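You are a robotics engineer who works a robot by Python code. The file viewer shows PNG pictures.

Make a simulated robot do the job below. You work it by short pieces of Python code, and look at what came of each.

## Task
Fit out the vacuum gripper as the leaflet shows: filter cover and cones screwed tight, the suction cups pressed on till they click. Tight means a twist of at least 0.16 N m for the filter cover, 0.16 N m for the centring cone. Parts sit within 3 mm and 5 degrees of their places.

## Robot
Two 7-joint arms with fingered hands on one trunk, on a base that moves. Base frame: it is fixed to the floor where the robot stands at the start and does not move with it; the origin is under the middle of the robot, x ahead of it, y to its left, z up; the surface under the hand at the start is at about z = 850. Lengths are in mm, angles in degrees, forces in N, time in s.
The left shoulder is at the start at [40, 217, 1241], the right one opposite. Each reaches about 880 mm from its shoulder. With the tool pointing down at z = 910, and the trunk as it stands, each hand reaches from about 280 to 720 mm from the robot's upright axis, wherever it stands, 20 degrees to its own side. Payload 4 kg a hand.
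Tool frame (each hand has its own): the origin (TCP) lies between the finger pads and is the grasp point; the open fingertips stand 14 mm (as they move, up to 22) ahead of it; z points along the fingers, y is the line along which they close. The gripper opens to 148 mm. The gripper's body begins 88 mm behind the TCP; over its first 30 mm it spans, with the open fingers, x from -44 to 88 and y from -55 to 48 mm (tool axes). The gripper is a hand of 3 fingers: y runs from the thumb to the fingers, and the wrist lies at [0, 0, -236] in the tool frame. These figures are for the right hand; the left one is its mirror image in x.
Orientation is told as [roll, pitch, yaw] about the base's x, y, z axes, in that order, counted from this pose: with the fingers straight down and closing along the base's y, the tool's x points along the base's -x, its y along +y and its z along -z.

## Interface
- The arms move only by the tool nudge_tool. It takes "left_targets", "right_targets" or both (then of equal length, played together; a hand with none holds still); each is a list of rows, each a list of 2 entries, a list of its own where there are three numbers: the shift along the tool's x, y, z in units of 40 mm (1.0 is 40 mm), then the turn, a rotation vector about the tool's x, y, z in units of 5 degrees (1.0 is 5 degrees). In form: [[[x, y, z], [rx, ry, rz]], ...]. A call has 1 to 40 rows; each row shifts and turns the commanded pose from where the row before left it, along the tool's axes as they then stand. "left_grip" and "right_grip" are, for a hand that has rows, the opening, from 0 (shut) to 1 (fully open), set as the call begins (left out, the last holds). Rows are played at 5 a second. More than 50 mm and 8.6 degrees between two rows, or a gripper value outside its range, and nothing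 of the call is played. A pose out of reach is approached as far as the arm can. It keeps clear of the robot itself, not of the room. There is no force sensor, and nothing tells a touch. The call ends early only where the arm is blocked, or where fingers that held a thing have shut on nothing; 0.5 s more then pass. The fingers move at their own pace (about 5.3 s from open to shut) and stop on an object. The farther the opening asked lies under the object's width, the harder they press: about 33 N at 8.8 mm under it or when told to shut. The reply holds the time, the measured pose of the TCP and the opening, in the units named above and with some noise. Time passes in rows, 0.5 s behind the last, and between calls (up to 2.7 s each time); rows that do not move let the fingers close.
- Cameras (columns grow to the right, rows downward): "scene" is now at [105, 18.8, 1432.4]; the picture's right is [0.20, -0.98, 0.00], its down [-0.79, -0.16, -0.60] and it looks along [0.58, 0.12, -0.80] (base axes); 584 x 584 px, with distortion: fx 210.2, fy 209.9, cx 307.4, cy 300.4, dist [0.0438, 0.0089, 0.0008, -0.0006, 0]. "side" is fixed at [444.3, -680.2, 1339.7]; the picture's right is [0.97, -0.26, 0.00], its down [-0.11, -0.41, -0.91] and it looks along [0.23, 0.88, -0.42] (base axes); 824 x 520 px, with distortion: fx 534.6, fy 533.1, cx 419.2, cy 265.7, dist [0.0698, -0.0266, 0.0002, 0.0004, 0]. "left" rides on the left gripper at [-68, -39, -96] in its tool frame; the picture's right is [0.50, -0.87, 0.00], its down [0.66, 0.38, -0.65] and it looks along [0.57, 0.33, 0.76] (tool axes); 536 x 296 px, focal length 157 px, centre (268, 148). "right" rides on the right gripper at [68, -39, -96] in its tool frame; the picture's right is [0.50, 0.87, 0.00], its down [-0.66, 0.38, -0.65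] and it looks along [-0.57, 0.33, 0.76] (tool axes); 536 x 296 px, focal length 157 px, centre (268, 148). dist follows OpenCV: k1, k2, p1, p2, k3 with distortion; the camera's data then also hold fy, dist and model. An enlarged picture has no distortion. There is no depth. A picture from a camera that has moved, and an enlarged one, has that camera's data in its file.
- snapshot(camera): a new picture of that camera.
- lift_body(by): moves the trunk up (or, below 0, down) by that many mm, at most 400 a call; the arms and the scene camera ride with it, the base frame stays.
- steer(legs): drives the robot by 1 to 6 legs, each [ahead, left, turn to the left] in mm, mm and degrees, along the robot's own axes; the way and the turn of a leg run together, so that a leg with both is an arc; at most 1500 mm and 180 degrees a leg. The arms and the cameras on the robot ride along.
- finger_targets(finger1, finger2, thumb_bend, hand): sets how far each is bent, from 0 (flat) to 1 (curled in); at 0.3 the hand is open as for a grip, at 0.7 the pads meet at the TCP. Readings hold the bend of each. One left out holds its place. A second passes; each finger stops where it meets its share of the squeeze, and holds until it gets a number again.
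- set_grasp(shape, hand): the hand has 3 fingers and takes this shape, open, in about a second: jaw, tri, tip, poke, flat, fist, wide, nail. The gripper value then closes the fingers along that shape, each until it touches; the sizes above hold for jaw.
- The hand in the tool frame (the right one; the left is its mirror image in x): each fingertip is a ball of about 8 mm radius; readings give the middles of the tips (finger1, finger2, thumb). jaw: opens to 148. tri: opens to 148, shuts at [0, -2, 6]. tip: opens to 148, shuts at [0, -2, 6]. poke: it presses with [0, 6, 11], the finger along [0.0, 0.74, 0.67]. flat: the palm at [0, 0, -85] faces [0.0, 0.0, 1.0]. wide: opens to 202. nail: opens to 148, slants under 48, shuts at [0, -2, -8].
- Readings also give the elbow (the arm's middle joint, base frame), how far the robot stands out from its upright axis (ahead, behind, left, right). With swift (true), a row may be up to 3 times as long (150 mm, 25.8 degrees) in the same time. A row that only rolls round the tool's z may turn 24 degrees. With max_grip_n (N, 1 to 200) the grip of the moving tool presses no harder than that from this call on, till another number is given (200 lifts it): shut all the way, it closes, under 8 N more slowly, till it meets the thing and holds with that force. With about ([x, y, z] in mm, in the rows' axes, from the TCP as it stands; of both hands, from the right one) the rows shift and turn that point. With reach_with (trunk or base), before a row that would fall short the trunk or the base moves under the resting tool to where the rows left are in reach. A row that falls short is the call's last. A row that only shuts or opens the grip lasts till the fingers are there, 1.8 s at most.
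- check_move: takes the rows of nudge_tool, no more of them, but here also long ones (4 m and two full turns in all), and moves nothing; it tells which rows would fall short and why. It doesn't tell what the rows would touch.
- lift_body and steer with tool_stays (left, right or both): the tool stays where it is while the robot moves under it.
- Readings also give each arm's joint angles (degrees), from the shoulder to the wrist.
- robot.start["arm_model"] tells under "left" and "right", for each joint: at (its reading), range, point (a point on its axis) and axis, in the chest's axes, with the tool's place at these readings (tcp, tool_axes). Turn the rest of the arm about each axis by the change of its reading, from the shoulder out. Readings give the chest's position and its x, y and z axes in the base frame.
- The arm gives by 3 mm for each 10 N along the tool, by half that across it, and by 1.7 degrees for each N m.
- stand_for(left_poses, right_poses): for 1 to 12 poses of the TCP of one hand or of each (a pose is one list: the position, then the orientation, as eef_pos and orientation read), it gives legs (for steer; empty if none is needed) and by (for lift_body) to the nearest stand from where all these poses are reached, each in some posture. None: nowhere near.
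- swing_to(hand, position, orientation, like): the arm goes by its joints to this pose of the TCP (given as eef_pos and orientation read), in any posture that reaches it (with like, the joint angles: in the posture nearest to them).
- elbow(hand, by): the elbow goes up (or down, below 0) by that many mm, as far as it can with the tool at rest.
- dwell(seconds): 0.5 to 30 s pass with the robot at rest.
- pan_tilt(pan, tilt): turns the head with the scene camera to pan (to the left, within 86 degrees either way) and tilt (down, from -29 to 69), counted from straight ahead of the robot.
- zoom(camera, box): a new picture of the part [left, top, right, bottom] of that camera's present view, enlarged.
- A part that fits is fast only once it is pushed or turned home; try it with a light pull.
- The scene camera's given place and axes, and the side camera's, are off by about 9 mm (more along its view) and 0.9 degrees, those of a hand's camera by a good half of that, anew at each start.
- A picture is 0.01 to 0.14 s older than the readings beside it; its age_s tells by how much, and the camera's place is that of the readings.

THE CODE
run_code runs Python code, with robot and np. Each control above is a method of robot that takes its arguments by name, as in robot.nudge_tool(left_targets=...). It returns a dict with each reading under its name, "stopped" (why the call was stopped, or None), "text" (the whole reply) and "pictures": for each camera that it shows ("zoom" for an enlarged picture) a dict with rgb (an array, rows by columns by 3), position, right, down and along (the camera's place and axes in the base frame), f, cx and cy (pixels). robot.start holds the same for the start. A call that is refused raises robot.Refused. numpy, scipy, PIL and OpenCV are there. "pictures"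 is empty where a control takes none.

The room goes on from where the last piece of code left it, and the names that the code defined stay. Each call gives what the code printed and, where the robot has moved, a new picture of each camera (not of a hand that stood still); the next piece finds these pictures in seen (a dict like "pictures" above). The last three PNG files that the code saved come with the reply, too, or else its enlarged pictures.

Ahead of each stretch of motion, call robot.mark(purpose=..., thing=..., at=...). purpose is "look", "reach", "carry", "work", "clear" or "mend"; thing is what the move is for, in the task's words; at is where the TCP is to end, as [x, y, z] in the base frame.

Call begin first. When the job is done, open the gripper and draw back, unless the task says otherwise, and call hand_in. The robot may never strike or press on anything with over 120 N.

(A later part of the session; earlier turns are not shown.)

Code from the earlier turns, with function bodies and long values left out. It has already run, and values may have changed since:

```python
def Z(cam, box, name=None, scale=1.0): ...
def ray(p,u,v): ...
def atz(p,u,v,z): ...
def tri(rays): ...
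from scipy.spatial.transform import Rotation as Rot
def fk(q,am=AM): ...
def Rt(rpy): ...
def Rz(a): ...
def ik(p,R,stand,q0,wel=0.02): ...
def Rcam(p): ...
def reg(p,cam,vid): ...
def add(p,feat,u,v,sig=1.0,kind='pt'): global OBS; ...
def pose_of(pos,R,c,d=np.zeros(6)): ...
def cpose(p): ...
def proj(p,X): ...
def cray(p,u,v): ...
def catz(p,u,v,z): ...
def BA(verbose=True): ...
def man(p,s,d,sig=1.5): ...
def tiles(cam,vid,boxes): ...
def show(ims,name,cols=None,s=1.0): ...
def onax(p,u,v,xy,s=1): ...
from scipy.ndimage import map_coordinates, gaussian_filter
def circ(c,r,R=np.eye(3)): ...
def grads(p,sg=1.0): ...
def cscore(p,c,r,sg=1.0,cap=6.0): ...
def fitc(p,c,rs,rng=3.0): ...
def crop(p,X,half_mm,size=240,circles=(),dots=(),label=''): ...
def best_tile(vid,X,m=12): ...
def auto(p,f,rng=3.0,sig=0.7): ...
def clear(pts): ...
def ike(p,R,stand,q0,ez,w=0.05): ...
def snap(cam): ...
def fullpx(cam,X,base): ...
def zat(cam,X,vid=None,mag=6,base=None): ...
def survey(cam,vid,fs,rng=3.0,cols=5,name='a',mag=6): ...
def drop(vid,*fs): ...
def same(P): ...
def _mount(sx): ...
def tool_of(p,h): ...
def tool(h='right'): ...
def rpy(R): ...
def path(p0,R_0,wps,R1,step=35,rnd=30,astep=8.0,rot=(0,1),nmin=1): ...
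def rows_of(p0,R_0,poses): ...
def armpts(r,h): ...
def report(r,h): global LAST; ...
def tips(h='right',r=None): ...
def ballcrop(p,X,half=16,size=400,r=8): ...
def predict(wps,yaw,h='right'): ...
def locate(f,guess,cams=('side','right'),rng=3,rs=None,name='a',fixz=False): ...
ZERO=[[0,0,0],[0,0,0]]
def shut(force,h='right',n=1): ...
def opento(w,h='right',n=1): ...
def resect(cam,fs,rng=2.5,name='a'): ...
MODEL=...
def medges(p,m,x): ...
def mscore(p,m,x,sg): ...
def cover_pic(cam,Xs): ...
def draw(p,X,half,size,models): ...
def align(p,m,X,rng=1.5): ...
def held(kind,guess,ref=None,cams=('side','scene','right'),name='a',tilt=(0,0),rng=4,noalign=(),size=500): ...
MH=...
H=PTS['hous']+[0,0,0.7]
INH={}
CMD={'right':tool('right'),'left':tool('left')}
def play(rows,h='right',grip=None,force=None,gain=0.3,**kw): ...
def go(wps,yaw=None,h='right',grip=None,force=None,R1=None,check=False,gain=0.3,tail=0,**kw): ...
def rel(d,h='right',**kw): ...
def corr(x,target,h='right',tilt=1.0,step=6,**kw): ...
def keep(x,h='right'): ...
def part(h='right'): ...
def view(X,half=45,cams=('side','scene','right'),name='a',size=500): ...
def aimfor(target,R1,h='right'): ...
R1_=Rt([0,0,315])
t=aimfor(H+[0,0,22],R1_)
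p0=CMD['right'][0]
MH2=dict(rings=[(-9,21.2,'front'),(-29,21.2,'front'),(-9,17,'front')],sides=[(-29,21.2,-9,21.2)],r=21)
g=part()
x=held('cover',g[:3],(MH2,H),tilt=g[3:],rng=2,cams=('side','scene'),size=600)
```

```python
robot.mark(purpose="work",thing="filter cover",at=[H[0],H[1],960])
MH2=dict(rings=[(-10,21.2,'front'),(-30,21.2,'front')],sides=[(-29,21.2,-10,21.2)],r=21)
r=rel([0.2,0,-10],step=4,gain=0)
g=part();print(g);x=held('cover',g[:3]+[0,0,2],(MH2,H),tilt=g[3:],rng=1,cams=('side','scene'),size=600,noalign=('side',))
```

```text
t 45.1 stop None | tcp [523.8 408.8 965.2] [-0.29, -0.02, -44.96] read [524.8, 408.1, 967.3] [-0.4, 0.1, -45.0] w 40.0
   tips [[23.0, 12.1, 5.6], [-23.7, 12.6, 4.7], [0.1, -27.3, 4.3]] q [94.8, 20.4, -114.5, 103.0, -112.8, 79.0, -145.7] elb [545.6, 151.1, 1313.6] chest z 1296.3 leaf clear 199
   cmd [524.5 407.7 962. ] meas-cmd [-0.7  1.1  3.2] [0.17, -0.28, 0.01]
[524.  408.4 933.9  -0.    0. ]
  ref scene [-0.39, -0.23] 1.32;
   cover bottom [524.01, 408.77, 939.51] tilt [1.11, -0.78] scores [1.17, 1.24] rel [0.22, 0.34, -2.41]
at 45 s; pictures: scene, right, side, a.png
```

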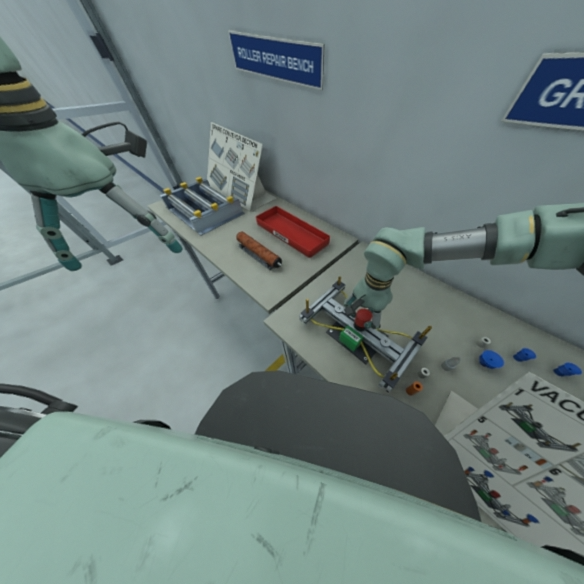

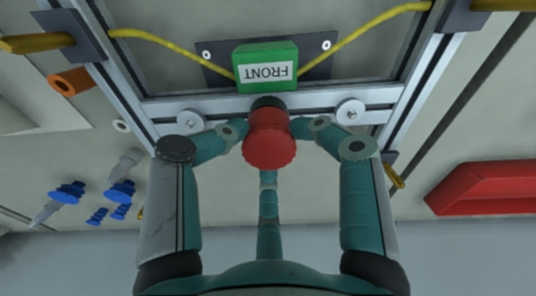

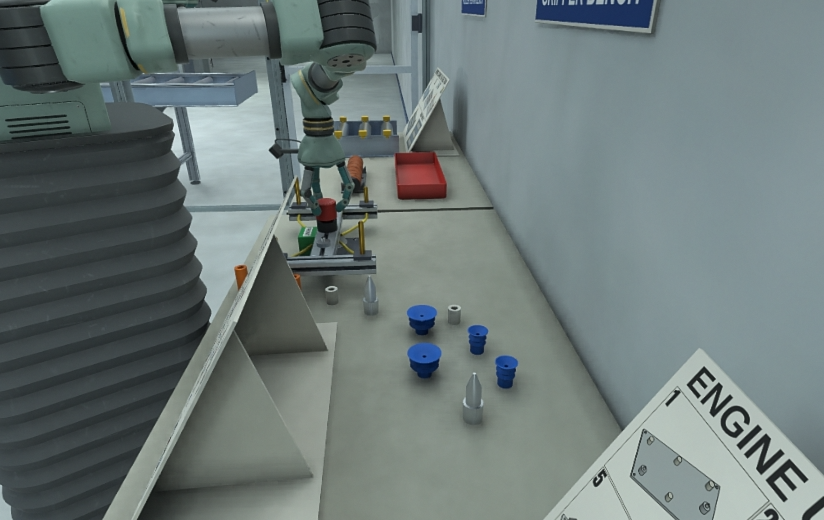

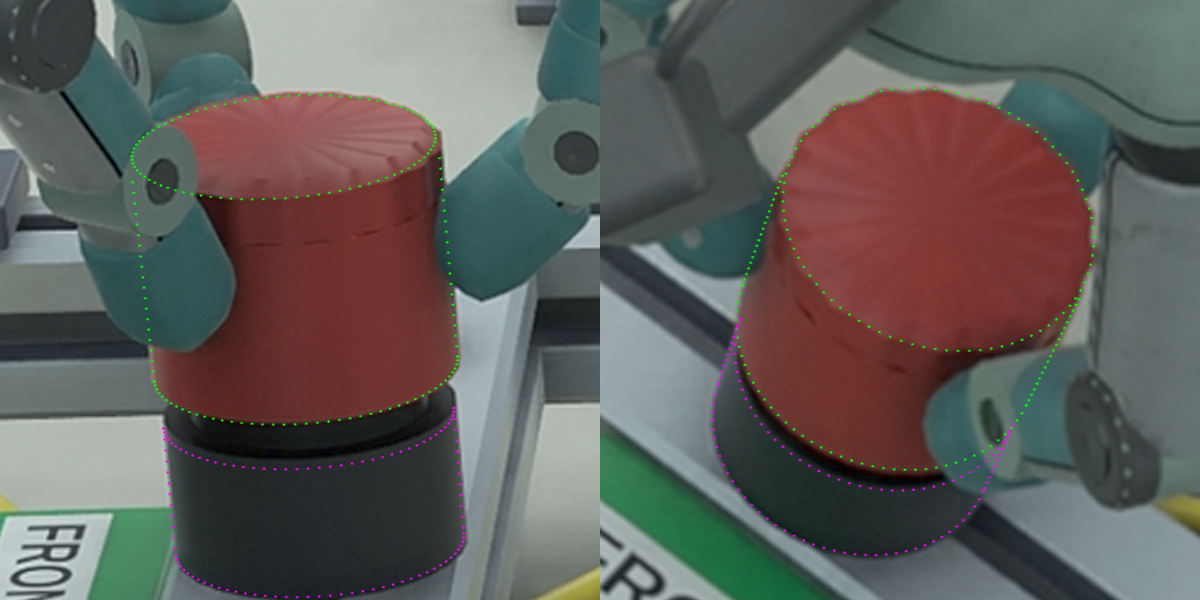

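```python
def turn(deg,dz=0,h='right',astep=8.4,axis=None,grip=None,force=None,dxy=(0,0),**kw):
    p0,R_0=CMD[h];c=part(h)[:3] if axis is None else np.array(axis);n=int(np.ceil(abs(deg)/astep));poses=[]
    for k in range(1,n+1):
        S=Rz(-deg*k/n);poses.append((c+S@(p0-c)+np.array([dxy[0],dxy[1],dz])*k/n,S@R_0))
    return play(rows_of(p0,R_0,poses),h,grip,force,gain=0,**kw)
def handpic(h='right'): return Z(h,[268-50,148-50,268+50,148+30])['rgb']
h0=handpic()
r=turn(120,dz=0.5)
g=part();print(g);x=held('cover',[H[0],H[1],938.5],(MH2,H),rng=1,cams=('side','scene'),size=600,noalign=('side',))
show([h0,handpic()],'b')
```

```text
t 48.7 stop None | tcp [524.  408.3 964.9] [-0.12, 0.14, -164.83] read [524.6, 407.8, 966.4] [-0.1, 0.1, -164.8] w 40.3
   tips [[23.6, 13.7, 5.1], [-23.7, 12.6, 4.7], [0.1, -27.3, 4.3]] q [84.7, 23.4, -100.2, 103.7, -126.5, 94.5, -32.0] elb [545.1, 130.6, 1260.4] chest z 1296.6 leaf clear 155
   cmd [523.1 408.4 962.5] meas-cmd [ 0.8 -0.1  2.4] [-0.45, -0.2, 0.14]
[524.  408.4 934.4   0.    0. ]
  ref scene [-0.36, -0.34] 1.29;
   cover bottom [523.94, 408.74, 938.91] tilt [1.03, -0.96] scores [1.28, 1.26] rel [0.16, 0.31, -3.01]
at 49 s; pictures: scene, right, side, a.png, b.png
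```

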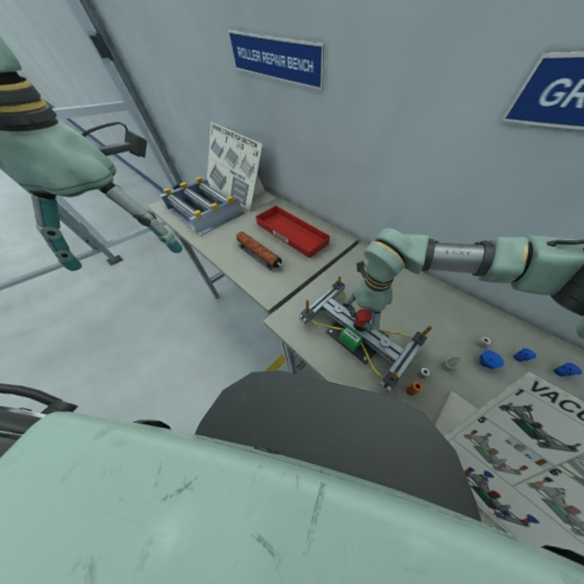

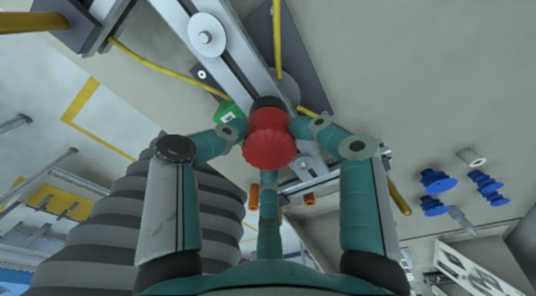

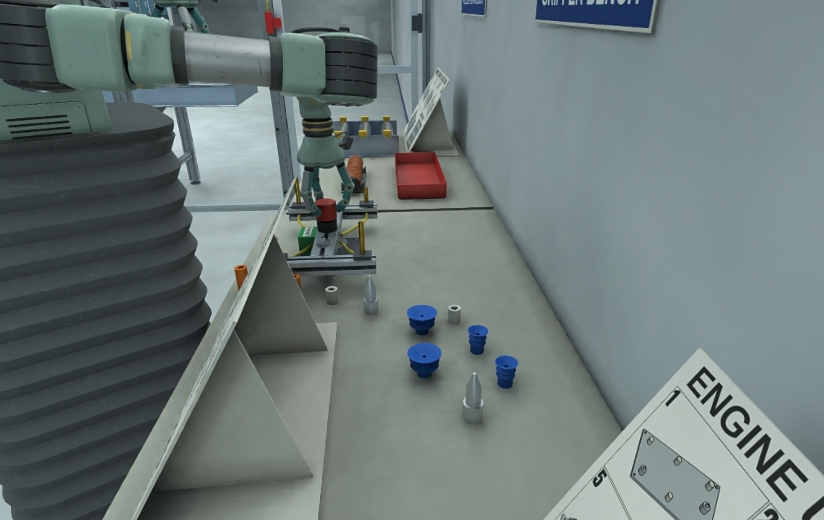

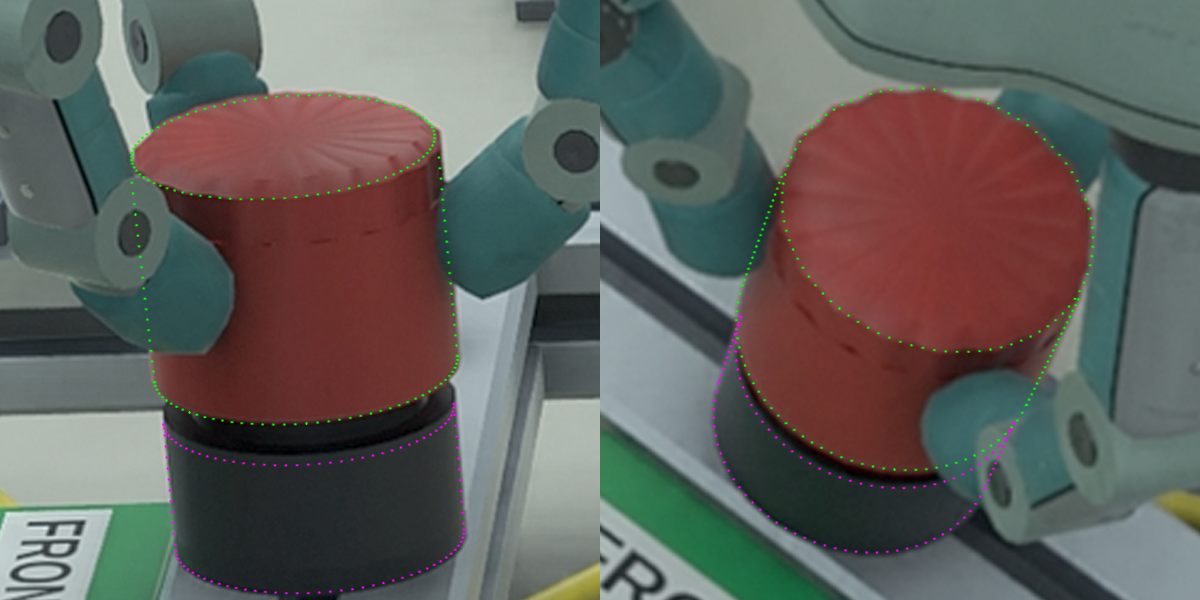

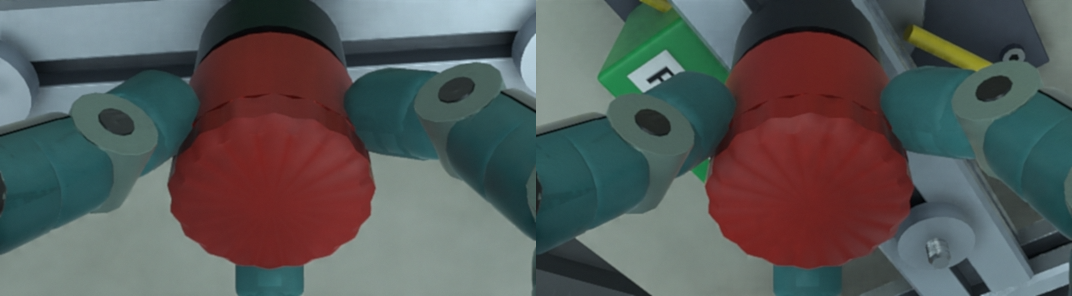

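```python
hs=[handpic()]
def sideview(X,half=30): return crop(zat('side',X),np.array(X),half,400)
sv=[sideview(H+[0,0,5])]
for k in range(2):
    r=turn(90,dz=0.3)
    x=held('cover',[H[0],H[1],938.2],None,rng=1,cams=('side','scene'),name=None);hs.append(handpic());sv.append(sideview(H+[0,0,5]))
    if clear(armpts(r,'right'))<125: break
show(hs,'b');show(sv,'a')
```

```text
t 51.5 stop None | tcp [524.5 407.8 963.4] [-0.87, 0.22, 105.29] read [525.0, 407.8, 965.9] [-0.8, 0.3, 105.5] w 40.3
   tips [[23.0, 14.3, 5.8], [-23.7, 12.6, 4.7], [0.1, -27.3, 4.3]] q [74.4, 23.7, -86.2, 103.9, -141.5, 111.0, 48.2] elb [537.7, 124.7, 1205.2] chest z 1296.0 leaf clear 107
   cmd [523.9 409.3 962.8] meas-cmd [ 0.6 -1.5  0.6] [-0.09, -0.3, 0.26]
   cover bottom [523.95, 409.08, 938.32] tilt [1.13, -0.71] scores [1.21, 1.16]
at 51 s; pictures: scene, right, side, b.png, a.png
```

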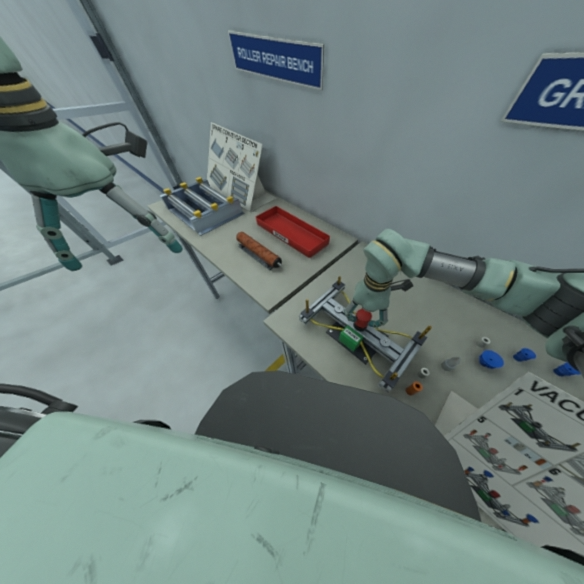

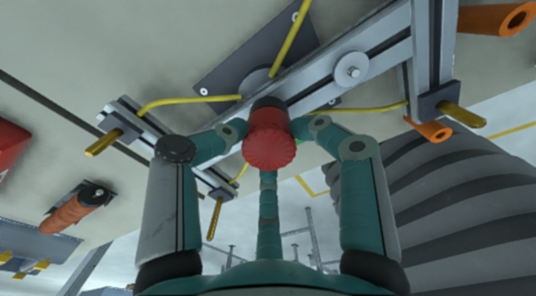

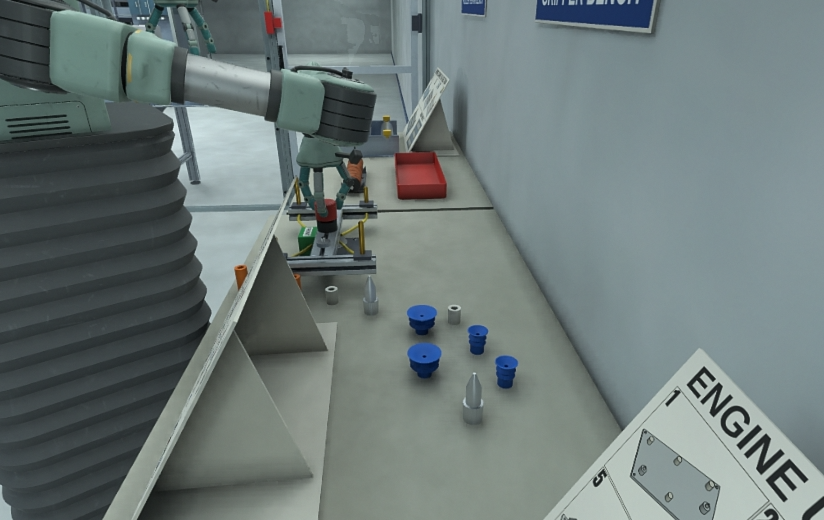

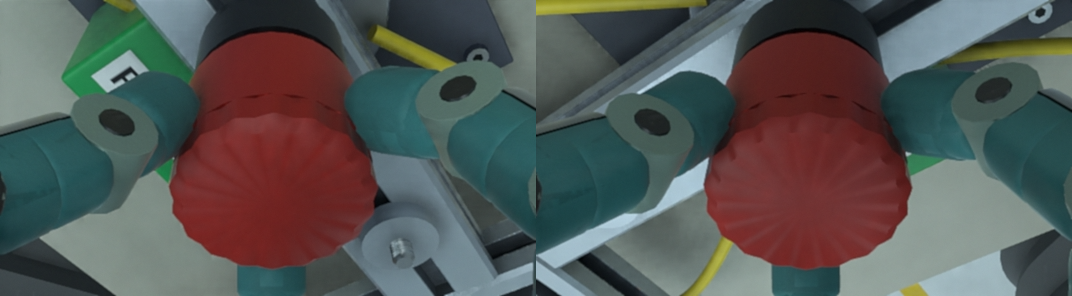

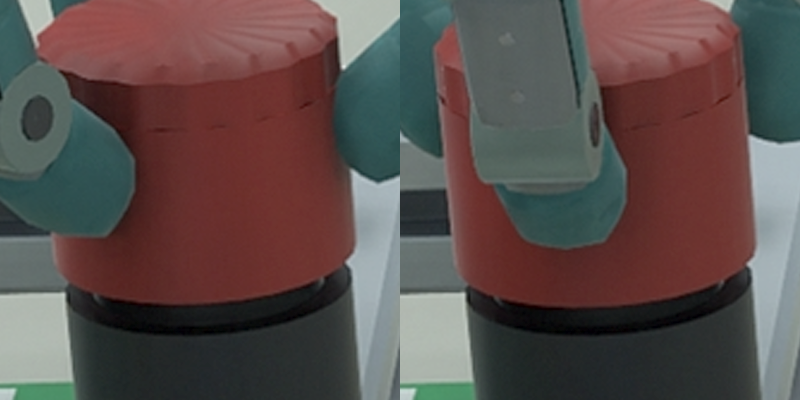

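```python
r=robot.elbow(hand='right',by=120);report(r,'right')
def roll(deg,h='right',astep=20,grip=None,force=None):
    n=int(np.ceil(abs(deg)/astep));return play([[[0,0,0],[0,0,deg/n/5]]]*n,h,grip,force,gain=0)
hs=[handpic()];sv=[sideview(H+[0,0,5])]
d=min(110,165-r['right_joint angles'][6]);print(d)
r=roll(d,astep=16)
x=held('cover',[H[0],H[1],937.8],None,rng=1,cams=('side','scene'),name=None);hs.append(handpic());sv.append(sideview(H+[0,0,5]))
show(hs,'b');show(sv,'a')
```

```text
t 52.9 stop None | tcp [524.5 407.8 963.3] [-0.83, 0.32, 105.2] read [524.6, 408.5, 964.2] [-0.8, 0.4, 105.3] w 40.4
   tips [[23.0, 14.3, 5.8], [-23.7, 12.6, 4.7], [0.1, -27.3, 4.3]] q [94.8, 19.9, -115.4, 103.7, -114.3, 78.1, 66.1] elb [547.3, 150.2, 1318.7] chest z 1300.6 leaf clear 203
98.9
t 54.8 stop None | tcp [523.8 407.7 963.7] [-0.11, -0.69, 6.47] read [524.3, 408.4, 963.7] [-0.2, -0.5, 6.4] w 40.4
   tips [[22.7, 13.2, 5.1], [-23.5, 12.8, 4.6], [0.1, -27.3, 4.3]] q [87.2, 22.7, -103.5, 103.8, -124.2, 91.5, 158.8] elb [545.5, 134.3, 1270.8] chest z 1293.5 leaf clear 163
   cmd [523.9 409.3 962.8] meas-cmd [-0.1 -1.5  0.9] [-0.14, -0.1, 0.34]
   cover bottom [523.95, 409.1, 937.68] tilt [1.09, -0.43] scores [1.27, 1.04]
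at 55 s; pictures: scene, right, side, b.png, a.png
```

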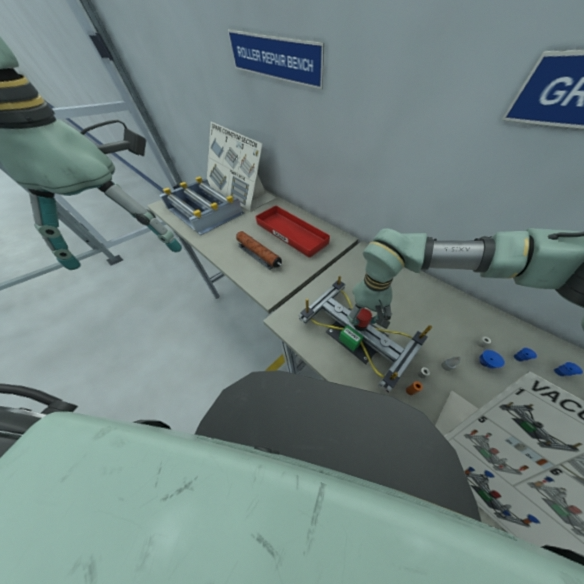

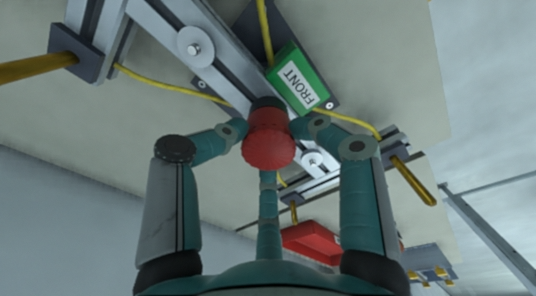

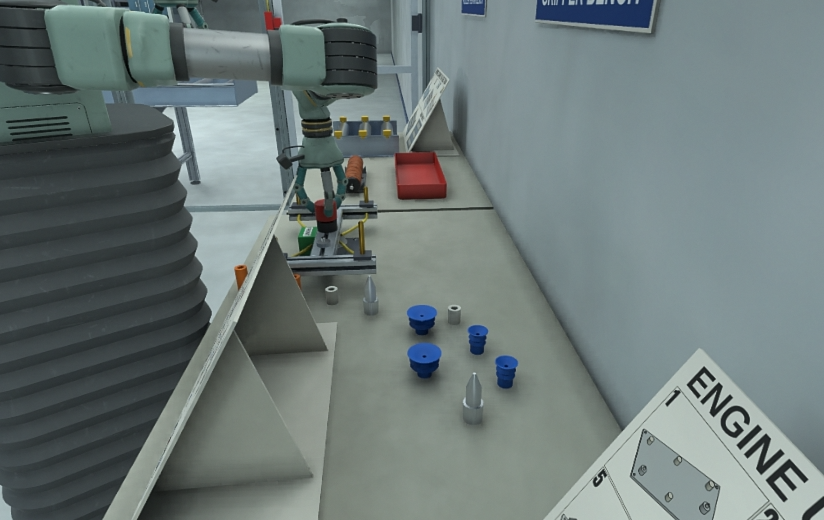

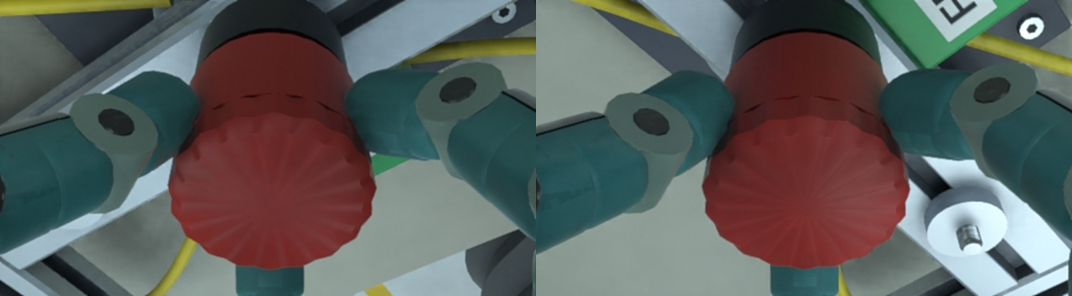

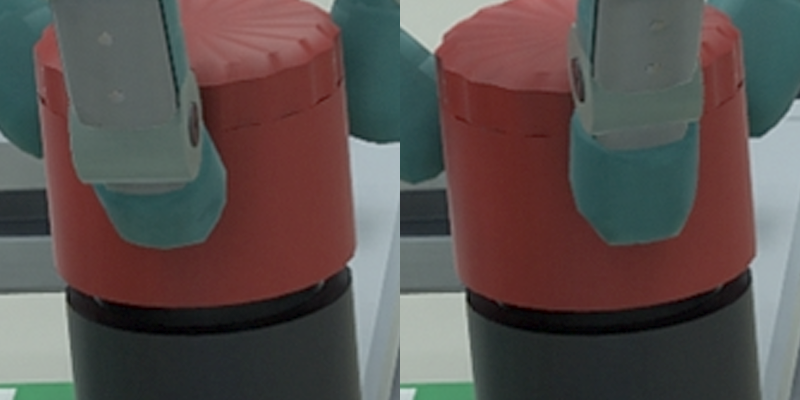

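```python
def rewind(deg,w,center,h='right'):
    p0,R_0=CMD[h];R1=Rt([0,0,rpy(R_0)[2]]);n=int(np.ceil(deg/23.5))
    rows=[ZERO]
    if np.linalg.norm(np.array(center)-p0)>0.3 or np.abs(rpy(R_0)[:2]).max()>0.2: rows+=rows_of(p0,R_0,[(np.array(center,float),Rz(6)@R1)]);deg-=6
    return play(rows+[[[0,0,0],[0,0,-deg/n/5]]]*n,h,grip=w,gain=0.3)
r=rewind(322,58,[523.8,408.8,962.5])
r=shut(16)
hs=[handpic()];sv=[sideview(H+[0,0,5])]
r=roll(150,astep=17)
x=held('cover',[H[0],H[1],937],None,rng=1,cams=('side','scene'),name=None);hs.append(handpic());sv.append(sideview(H+[0,0,5]))
show(hs,'b');show(sv,'a')
```

```text
t 59.5 stop None | tcp [523.3 409.2 961.7] [-0.21, -0.22, -31.61] read [523.2, 406.5, 961.6] [-0.3, -0.2, -31.6] w 59.3
   tips [[31.0, 18.2, 4.3], [-31.6, 18.1, 5.9], [0.6, -37.3, 4.9]] q [105.2, 13.3, -131.2, 103.2, -97.8, 59.6, -152.9] elb [534.5, 188.7, 1372.1] chest z 1296.7 leaf clear 245
   cmd [523.8 408.8 962.5] meas-cmd [-0.5  0.4 -0.8] [-0.29, -0.08, 0.27]
t 61.3 stop None | tcp [522.2 408.2 960.7] [-0.28, -0.3, -31.64] read [523.3, 408.0, 961.7] [-0.4, -0.2, -31.7] w 39.6
   tips [[22.7, 12.5, 6.3], [-25.3, 15.4, 5.0], [0.8, -27.2, 5.1]] q [105.2, 13.3, -131.2, 103.3, -97.8, 59.6, -152.6] elb [534.5, 188.7, 1372.1] chest z 1296.6 leaf clear 245
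   cmd [523.6 408.9 962.3] meas-cmd [-1.4 -0.8 -1.6] [-0.31, -0.09, 0.15]
t 63.6 stop None | tcp [525.1 408.9 960.5] [0.06, 0.18, 177.82] read [525.8, 407.5, 961.8] [-0.2, 0.3, 177.9] w 39.1
   tips [[22.9, 12.3, 5.4], [-24.0, 15.2, 5.0], [0.3, -25.5, 5.9]] q [96.1, 19.5, -117.4, 103.5, -111.9, 75.4, -6.1] elb [545.1, 153.0, 1322.6] chest z 1297.4 leaf clear 205
   cmd [523.6 408.9 962.3] meas-cmd [ 1.4 -0.  -1.7] [0.02, -0.16, -0.39]
   cover bottom [524.2, 409.44, 936.85] tilt [1.27, -0.81] scores [1.47, 0.83]
at 64 s; pictures: scene, right, side, b.png, a.png
```

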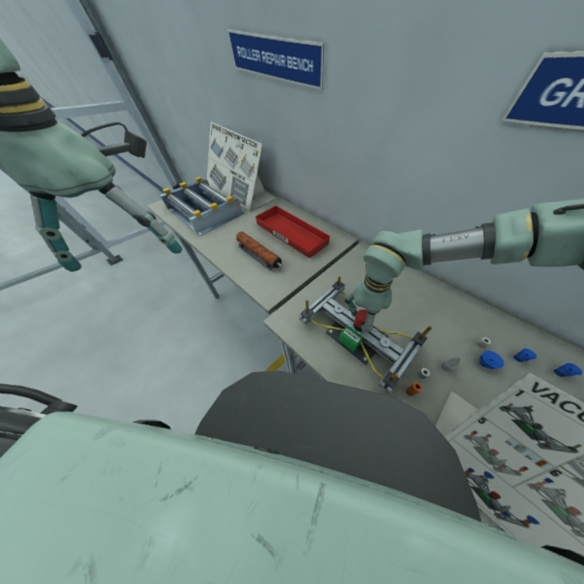

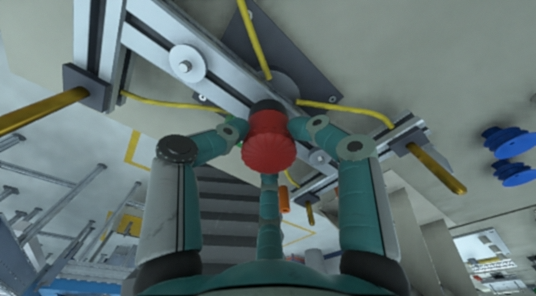

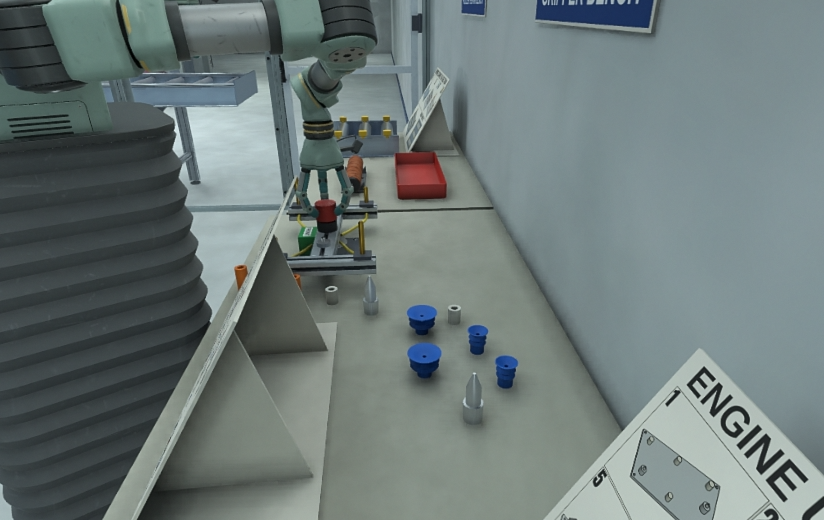

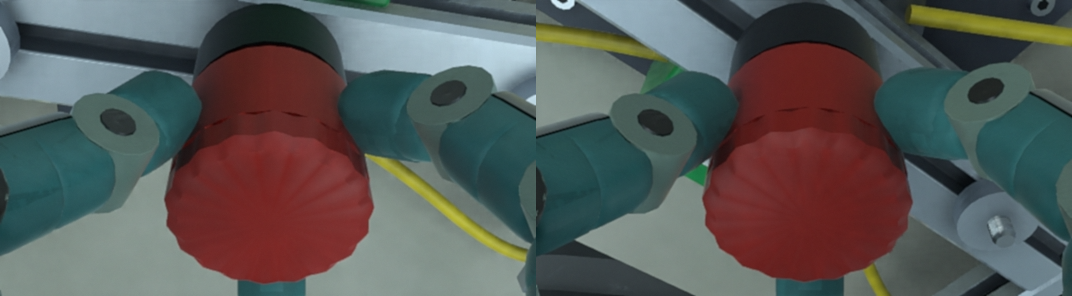

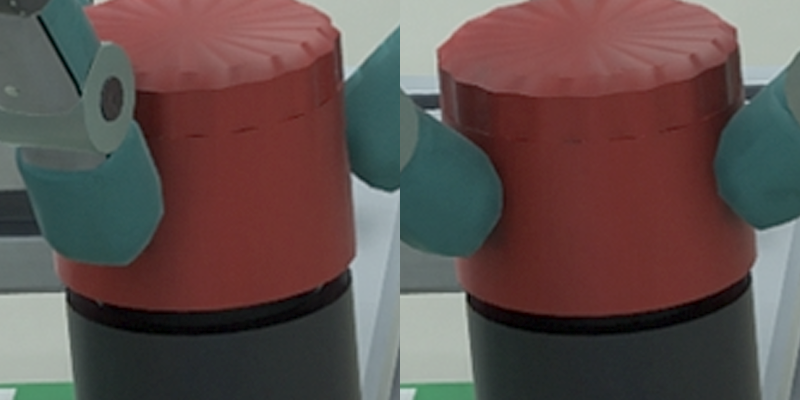

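```python
hs=[handpic()];sv=[sideview(H+[0,0,5])]
for d in (70,90):
    r=roll(d,astep=18)
    x=held('cover',[H[0],H[1],936.3],None,rng=1,cams=('side','scene'),name=None);hs.append(handpic());sv.append(sideview(H+[0,0,5]))
    if x[2]>936.7 or r['stopped']: break
show(hs,'b');show(sv,'a')
```

```text
t 64.9 stop None | tcp [524.5 406.6 959.5] [-0.38, 0.3, 108.05] read [526.1, 405.7, 960.4] [-0.4, 0.4, 107.9] w 39.4
   tips [[21.6, 11.8, 6.1], [-23.6, 13.3, 5.0], [-0.4, -27.5, 5.7]] q [91.1, 21.5, -110.3, 103.8, -118.7, 83.8, 60.8] elb [548.4, 144.8, 1290.4] chest z 1297.9 leaf clear 184
   cmd [523.6 408.9 962.3] meas-cmd [ 0.8 -2.4 -2.8] [-0.08, -0.43, -0.16]
   cover bottom [524.09, 408.76, 936.53] tilt [0.61, -1.0] scores [1.29, 1.07] 
t 66.5 stop None | tcp [521.7 407.6 959.5] [-0.55, 0.15, 17.74] read [522.9, 407.2, 960.2] [-0.5, 0.2, 17.7] w 38.6
   tips [[22.0, 12.6, 6.1], [-24.0, 15.0, 5.4], [0.5, -26.4, 5.8]] q [81.6, 23.3, -97.0, 103.1, -130.3, 98.8, 143.0] elb [543.1, 133.8, 1244.2] chest z 1297.4 leaf clear 141
   cmd [523.6 408.9 962.3] meas-cmd [-1.9 -1.3 -2.7] [-0.49, -0.0, -0.47]
   cover bottom [524.15, 409.22, 936.11] tilt [1.47, -0.53] scores [1.39, 0.72]
at 66 s; pictures: scene, right, side, b.png, a.png
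```

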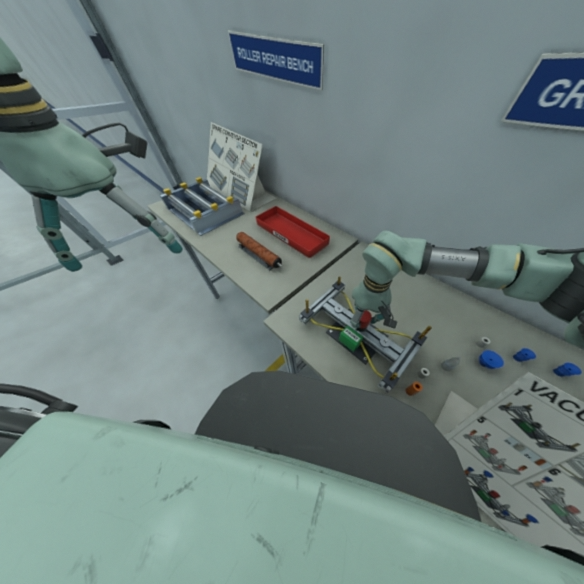

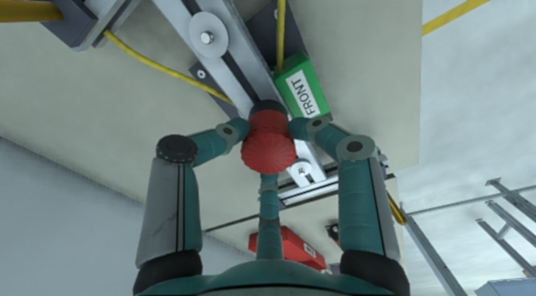

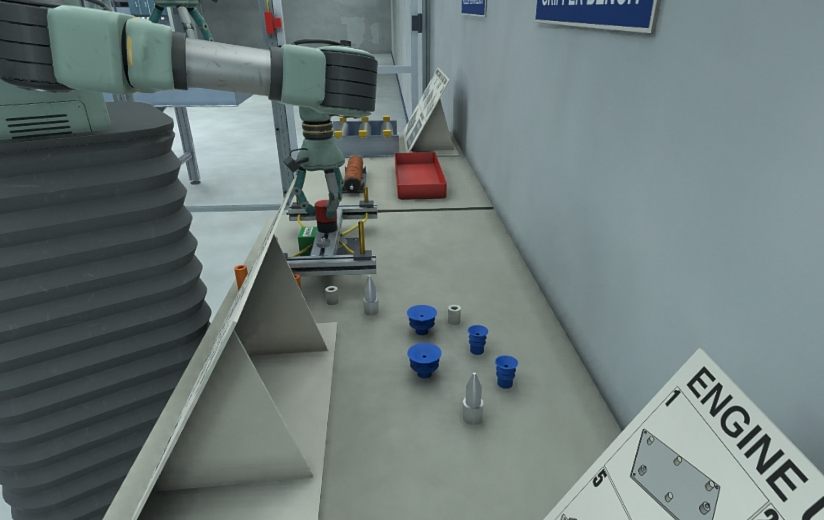

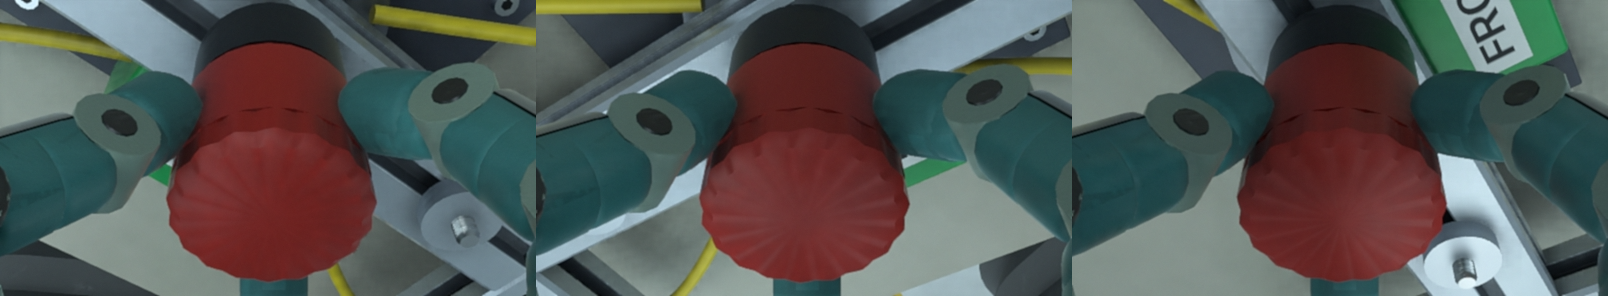

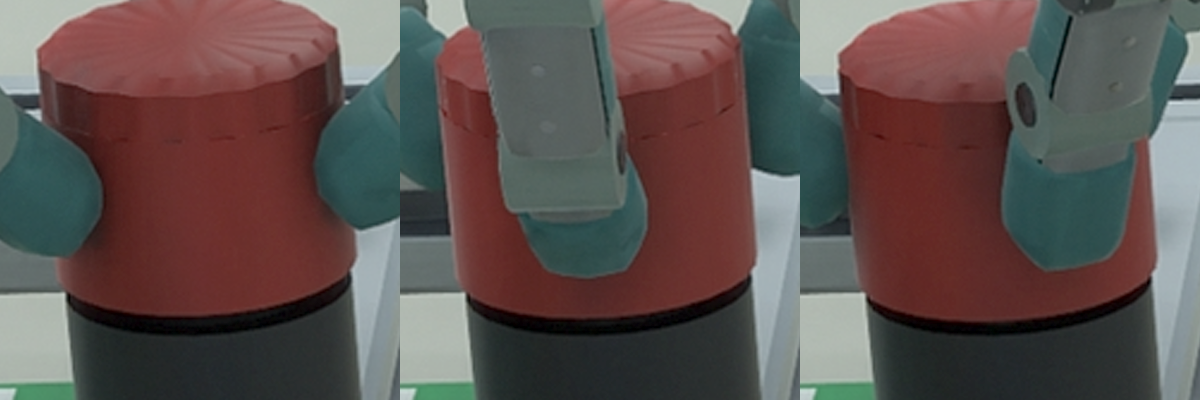

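```python
r=rewind(322,58,[523.8,408.6,961.5])
r=shut(16)
hs=[handpic()];sv=[sideview(H+[0,0,5])];z0=936.1
for d in (110,110,110):
    r=roll(d,astep=19)
    x=held('cover',[H[0],H[1],z0-0.5],None,rng=1,cams=('side','scene'),name=None);hs.append(handpic());sv.append(sideview(H+[0,0,5]))
    if z0-x[2]<0.35 or r['stopped']: break
    z0=x[2]
show(hs,'b',cols=2);show(sv,'a')
```

```text
t 71.3 stop None | tcp [522.4 409.  960.6] [-0.04, -0.03, -19.79] read [523.8, 407.1, 961.9] [-0.1, 0.0, -19.9] w 58.1
   tips [[32.5, 18.9, 5.9], [-32.8, 20.1, 6.0], [0.0, -37.0, 5.9]] q [104.1, 14.5, -129.3, 103.5, -99.8, 61.6, -164.8] elb [537.3, 181.3, 1367.6] chest z 1295.2 leaf clear 239
   cmd [523.8 408.6 961.5] meas-cmd [-1.4  0.4 -0.9] [-0.05, -0.02, 0.0]
t 72.7 stop None | tcp [522.6 408.6 959.2] [-0.23, -0.17, -19.84] read [522.9, 408.0, 962.4] [-0.2, 0.0, -19.8] w 39.4
   tips [[23.0, 12.7, 6.0], [-24.1, 14.0, 4.6], [-0.4, -27.3, 6.5]] q [104.0, 14.5, -129.3, 103.4, -99.8, 61.7, -165.0] elb [536.7, 180.8, 1365.6] chest z 1295.1 leaf clear 238
   cmd [523.4 408.7 961.2] meas-cmd [-0.8 -0.1 -2. ] [-0.26, -0.08, -0.05]
t 74.4 stop None | tcp [524.5 408.7 958.6] [0.08, 0.22, -129.88] read [524.8, 408.6, 960.8] [0.1, 0.2, -129.8] w 39.4
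   tips [[23.0, 12.7, 6.0], [-24.1, 14.0, 4.6], [-0.4, -27.3, 6.5]] q [99.5, 17.6, -122.6, 103.6, -107.1, 69.3, -56.3] elb [540.1, 162.6, 1342.0] chest z 1296.0 leaf clear 219
   cmd [523.4 408.7 961.2] meas-cmd [ 1.1 -0.  -2.6] [0.13, -0.2, -0.09]
   cover bottom [524.13, 409.03, 935.36] tilt [1.23, -0.68] scores [1.39, 1.07] 
t 76.2 stop None | tcp [524.8 406.8 959.2] [0.03, 0.46, 119.95] read [525.4, 407.2, 959.0] [0.0, 0.4, 120.0] w 39.0
   tips [[23.0, 12.7, 6.0], [-24.1, 14.0, 4.6], [-0.4, -27.3, 6.5]] q [92.4, 20.8, -112.1, 103.3, -116.6, 82.0, 49.2] elb [545.5, 148.4, 1302.5] chest z 1294.8 leaf clear 187
   cmd [523.4 408.7 961.2] meas-cmd [ 1.4 -1.9 -2.1] [-0.4, -0.2, -0.26]
   cover bottom [524.02, 408.8, 934.97] tilt [1.34, -0.61] scores [1.37, 1.04] 
t 77.9 stop None | tcp [524.  408.2 958.3] [-0.3, -0.17, 10.24] read [524.4, 407.5, 959.7] [-0.3, -0.1, 10.3] w 38.7
   tips [[23.0, 12.7, 6.0], [-24.1, 14.0, 4.6], [-0.4, -27.3, 6.5]] q [81.7, 23.5, -97.3, 103.3, -130.2, 98.2, 150.8] elb [542.0, 133.1, 1244.7] chest z 1296.5 leaf clear 141
   cmd [523.4 408.7 961.2] meas-cmd [ 0.7 -0.5 -2.9] [-0.25, -0.21, 0.03]
   cover bottom [524.04, 408.53, 934.39] tilt [0.73, -0.98] scores [1.2, 0.82]
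at 78 s; pictures: scene, right, side, b.png, a.png
```

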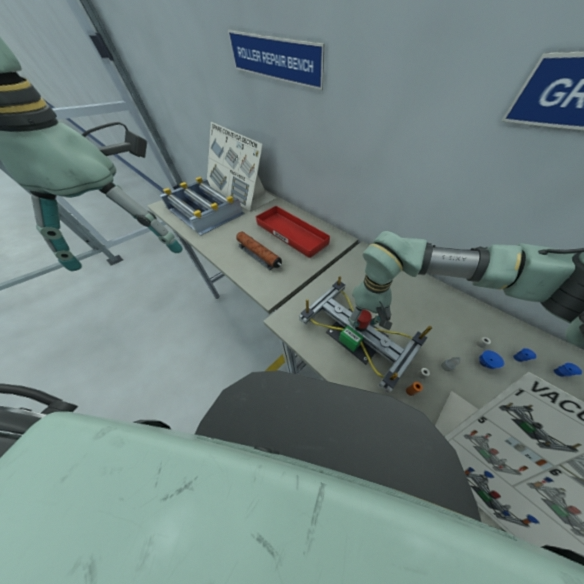

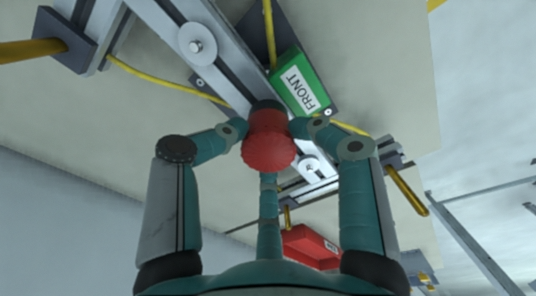

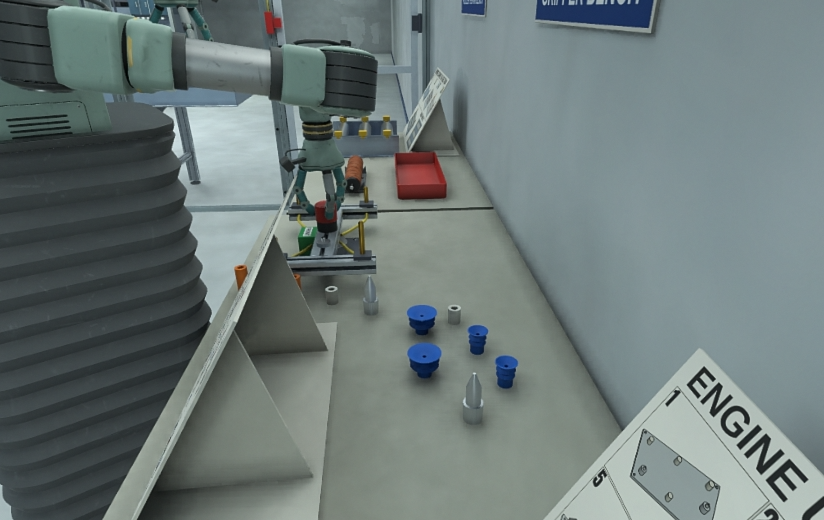

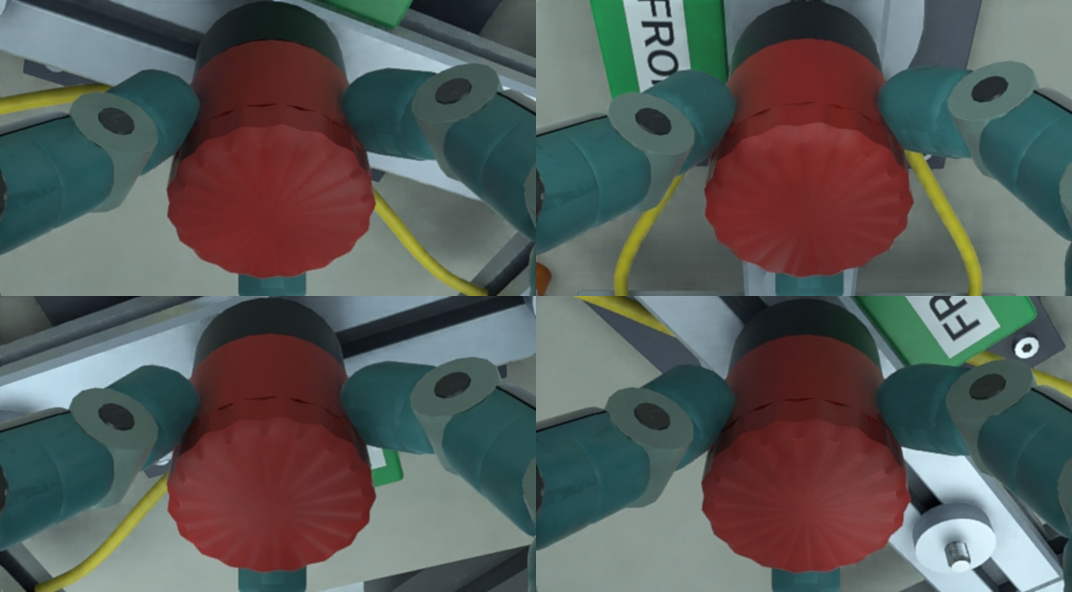

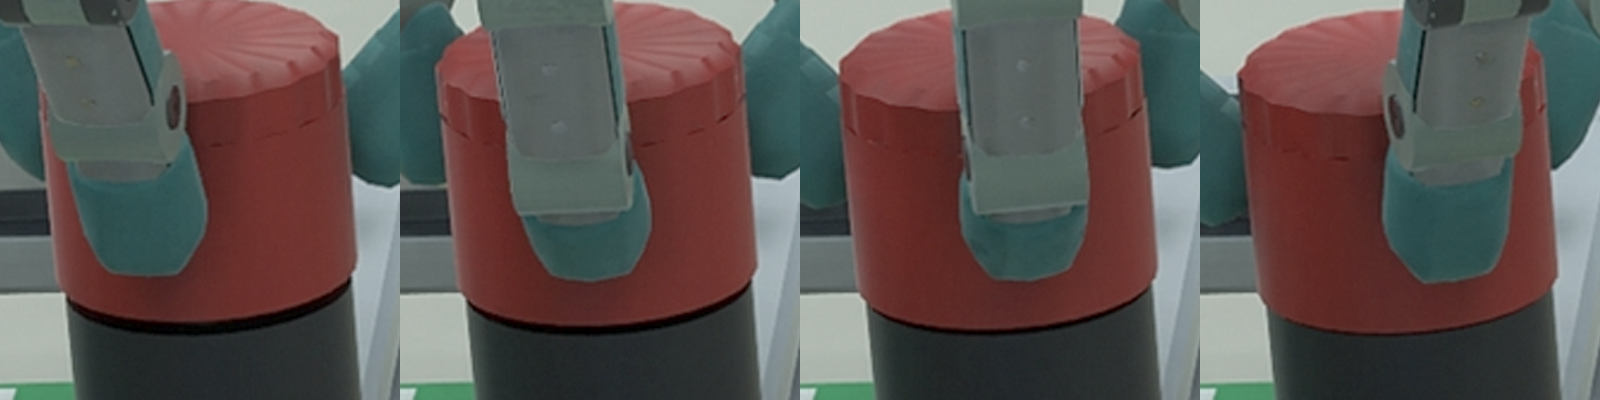

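```python
def ribphase(c,r_,n,h='right',arc=180):
    p=cover_pic(h,list(circ(c,r_+5)));c,rr,sc=fitc(p,c,[r_],2.0);im=gaussian_filter(p['rgb'].astype(float),(1,1,0));o,_=cpose(p);a0=np.arctan2(o[1]-c[1],o[0]-c[0])
    th=a0+np.radians(np.arange(-arc,arc,1.0));rs=np.arange(r_-1.3,r_+1.3,0.05)
    uv=proj(p,c+rs[None,:,None]*np.stack([np.cos(th),np.sin(th),0*th],-1)[:,None])
    v=np.stack([map_coordinates(im[...,k],[uv[...,1],uv[...,0]],order=1) for k in range(3)],-1);g=np.linalg.norm(np.diff(v,axis=1),axis=2)**3
    e=(g*rs[1:]).sum(1)/g.sum(1);e-=gaussian_filter(e,10,mode='wrap');out=[]
    for m in np.atleast_1d(n):
        z=(e*np.exp(1j*m*th)).mean();out.append((int(m),round(abs(z),3),round(np.degrees(np.angle(z))/m%(360/m),1),round((np.degrees(np.angle(z))/m-rpy(tool(h)[1])[2])%(360/m),1)))
    return out
print(ribphase(H+[0,0,26.5],21.8,[16,18,20]))
r=rewind(320,58,[523.8,408.6,960.5])
r=shut(16)
hs=[handpic()];ph0=ribphase(H+[0,0,26.5],21.8,18)[0];print(ph0)
for d in (70,50,50,50):
    r=roll(d,astep=13);hs.append(handpic());ph=ribphase(H+[0,0,26.2],21.8,18)[0];print('PHASE',ph)
    if abs((ph[3]-ph0[3]+10)%20-10)>2.5 or r['stopped'] or Rot.from_matrix(tool()[1]@CMD['right'][1].T).as_rotvec(degrees=True)[2]>0.7: break
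x=held('cover',[H[0],H[1],934],None,rng=1,cams=('side','scene'))
show(hs,'b',cols=2)
```

```text
[(16, np.float64(0.006), np.float64(8.5), np.float64(20.7)), (18, np.float64(0.149), np.float64(14.5), np.float64(4.2)), (20, np.float64(0.026), np.float64(15.8), np.float64(5.6))]
t 82.5 stop None | tcp [523.4 408.1 959. ] [0.04, -0.18, -29.71] read [523.6, 407.5, 960.1] [0.0, -0.1, -29.7] w 57.5
   tips [[32.3, 18.4, 6.0], [-31.6, 17.7, 6.3], [0.3, -36.7, 6.4]] q [103.6, 14.7, -129.0, 103.4, -100.5, 61.9, -154.8] elb [536.5, 178.1, 1364.6] chest z 1296.4 leaf clear 238
   cmd [523.8 408.6 960.5] meas-cmd [-0.4 -0.5 -1.5] [-0.06, -0.17, 0.08]
t 84.1 stop None | tcp [522.5 408.6 959.4] [-0.03, -0.16, -29.87] read [523.5, 407.7, 960.0] [-0.1, -0.2, -29.9] w 39.9
   tips [[22.8, 13.0, 4.3], [-24.4, 14.1, 6.2], [-0.4, -26.4, 5.5]] q [103.6, 14.6, -129.0, 103.3, -100.5, 62.0, -154.6] elb [539.0, 179.3, 1363.8] chest z 1296.4 leaf clear 237
   cmd [523.7 408.4 960.1] meas-cmd [-1.2  0.1 -0.7] [-0.09, -0.07, -0.11]
(18, np.float64(0.158), np.float64(15.7), np.float64(5.6))
t 85.9 stop None | tcp [525.  409.1 957.9] [0.22, -0.07, -99.9] read [525.7, 408.2, 959.9] [0.2, 0.0, -99.8] w 39.3
   tips [[22.9, 12.8, 7.0], [-24.4, 14.1, 6.2], [-0.6, -27.8, 7.0]] q [101.2, 16.3, -125.4, 103.3, -104.3, 66.2, -85.6] elb [539.7, 171.2, 1353.7] chest z 1297.4 leaf clear 228
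   cmd [523.7 408.4 960.1] meas-cmd [ 1.3  0.7 -2.1] [-0.09, -0.15, -0.14]
PHASE (18, np.float64(0.158), np.float64(6.8), np.float64(6.7))
t 87.3 stop None | tcp [524.8 407.6 959.6] [0.11, 0.03, -149.69] read [524.9, 408.1, 960.3] [0.1, 0.1, -149.7] w 39.3
   tips [[24.1, 12.1, 6.6], [-23.0, 14.5, 6.0], [-0.6, -27.8, 7.0]] q [98.4, 18.1, -121.2, 103.4, -108.5, 71.1, -37.1] elb [543.0, 160.8, 1336.6] chest z 1297.4 leaf clear 215
   cmd [523.7 408.4 960.1] meas-cmd [ 1.1 -0.8 -0.4] [-0.06, -0.02, 0.08]
PHASE (18, np.float64(0.175), np.float64(20.0), np.float64(9.7))
   cover bottom [523.99, 409.16, 933.59] tilt [1.53, -0.79] scores [1.13, 1.07]
at 87 s; pictures: scene, right, side, a.png, b.png
```

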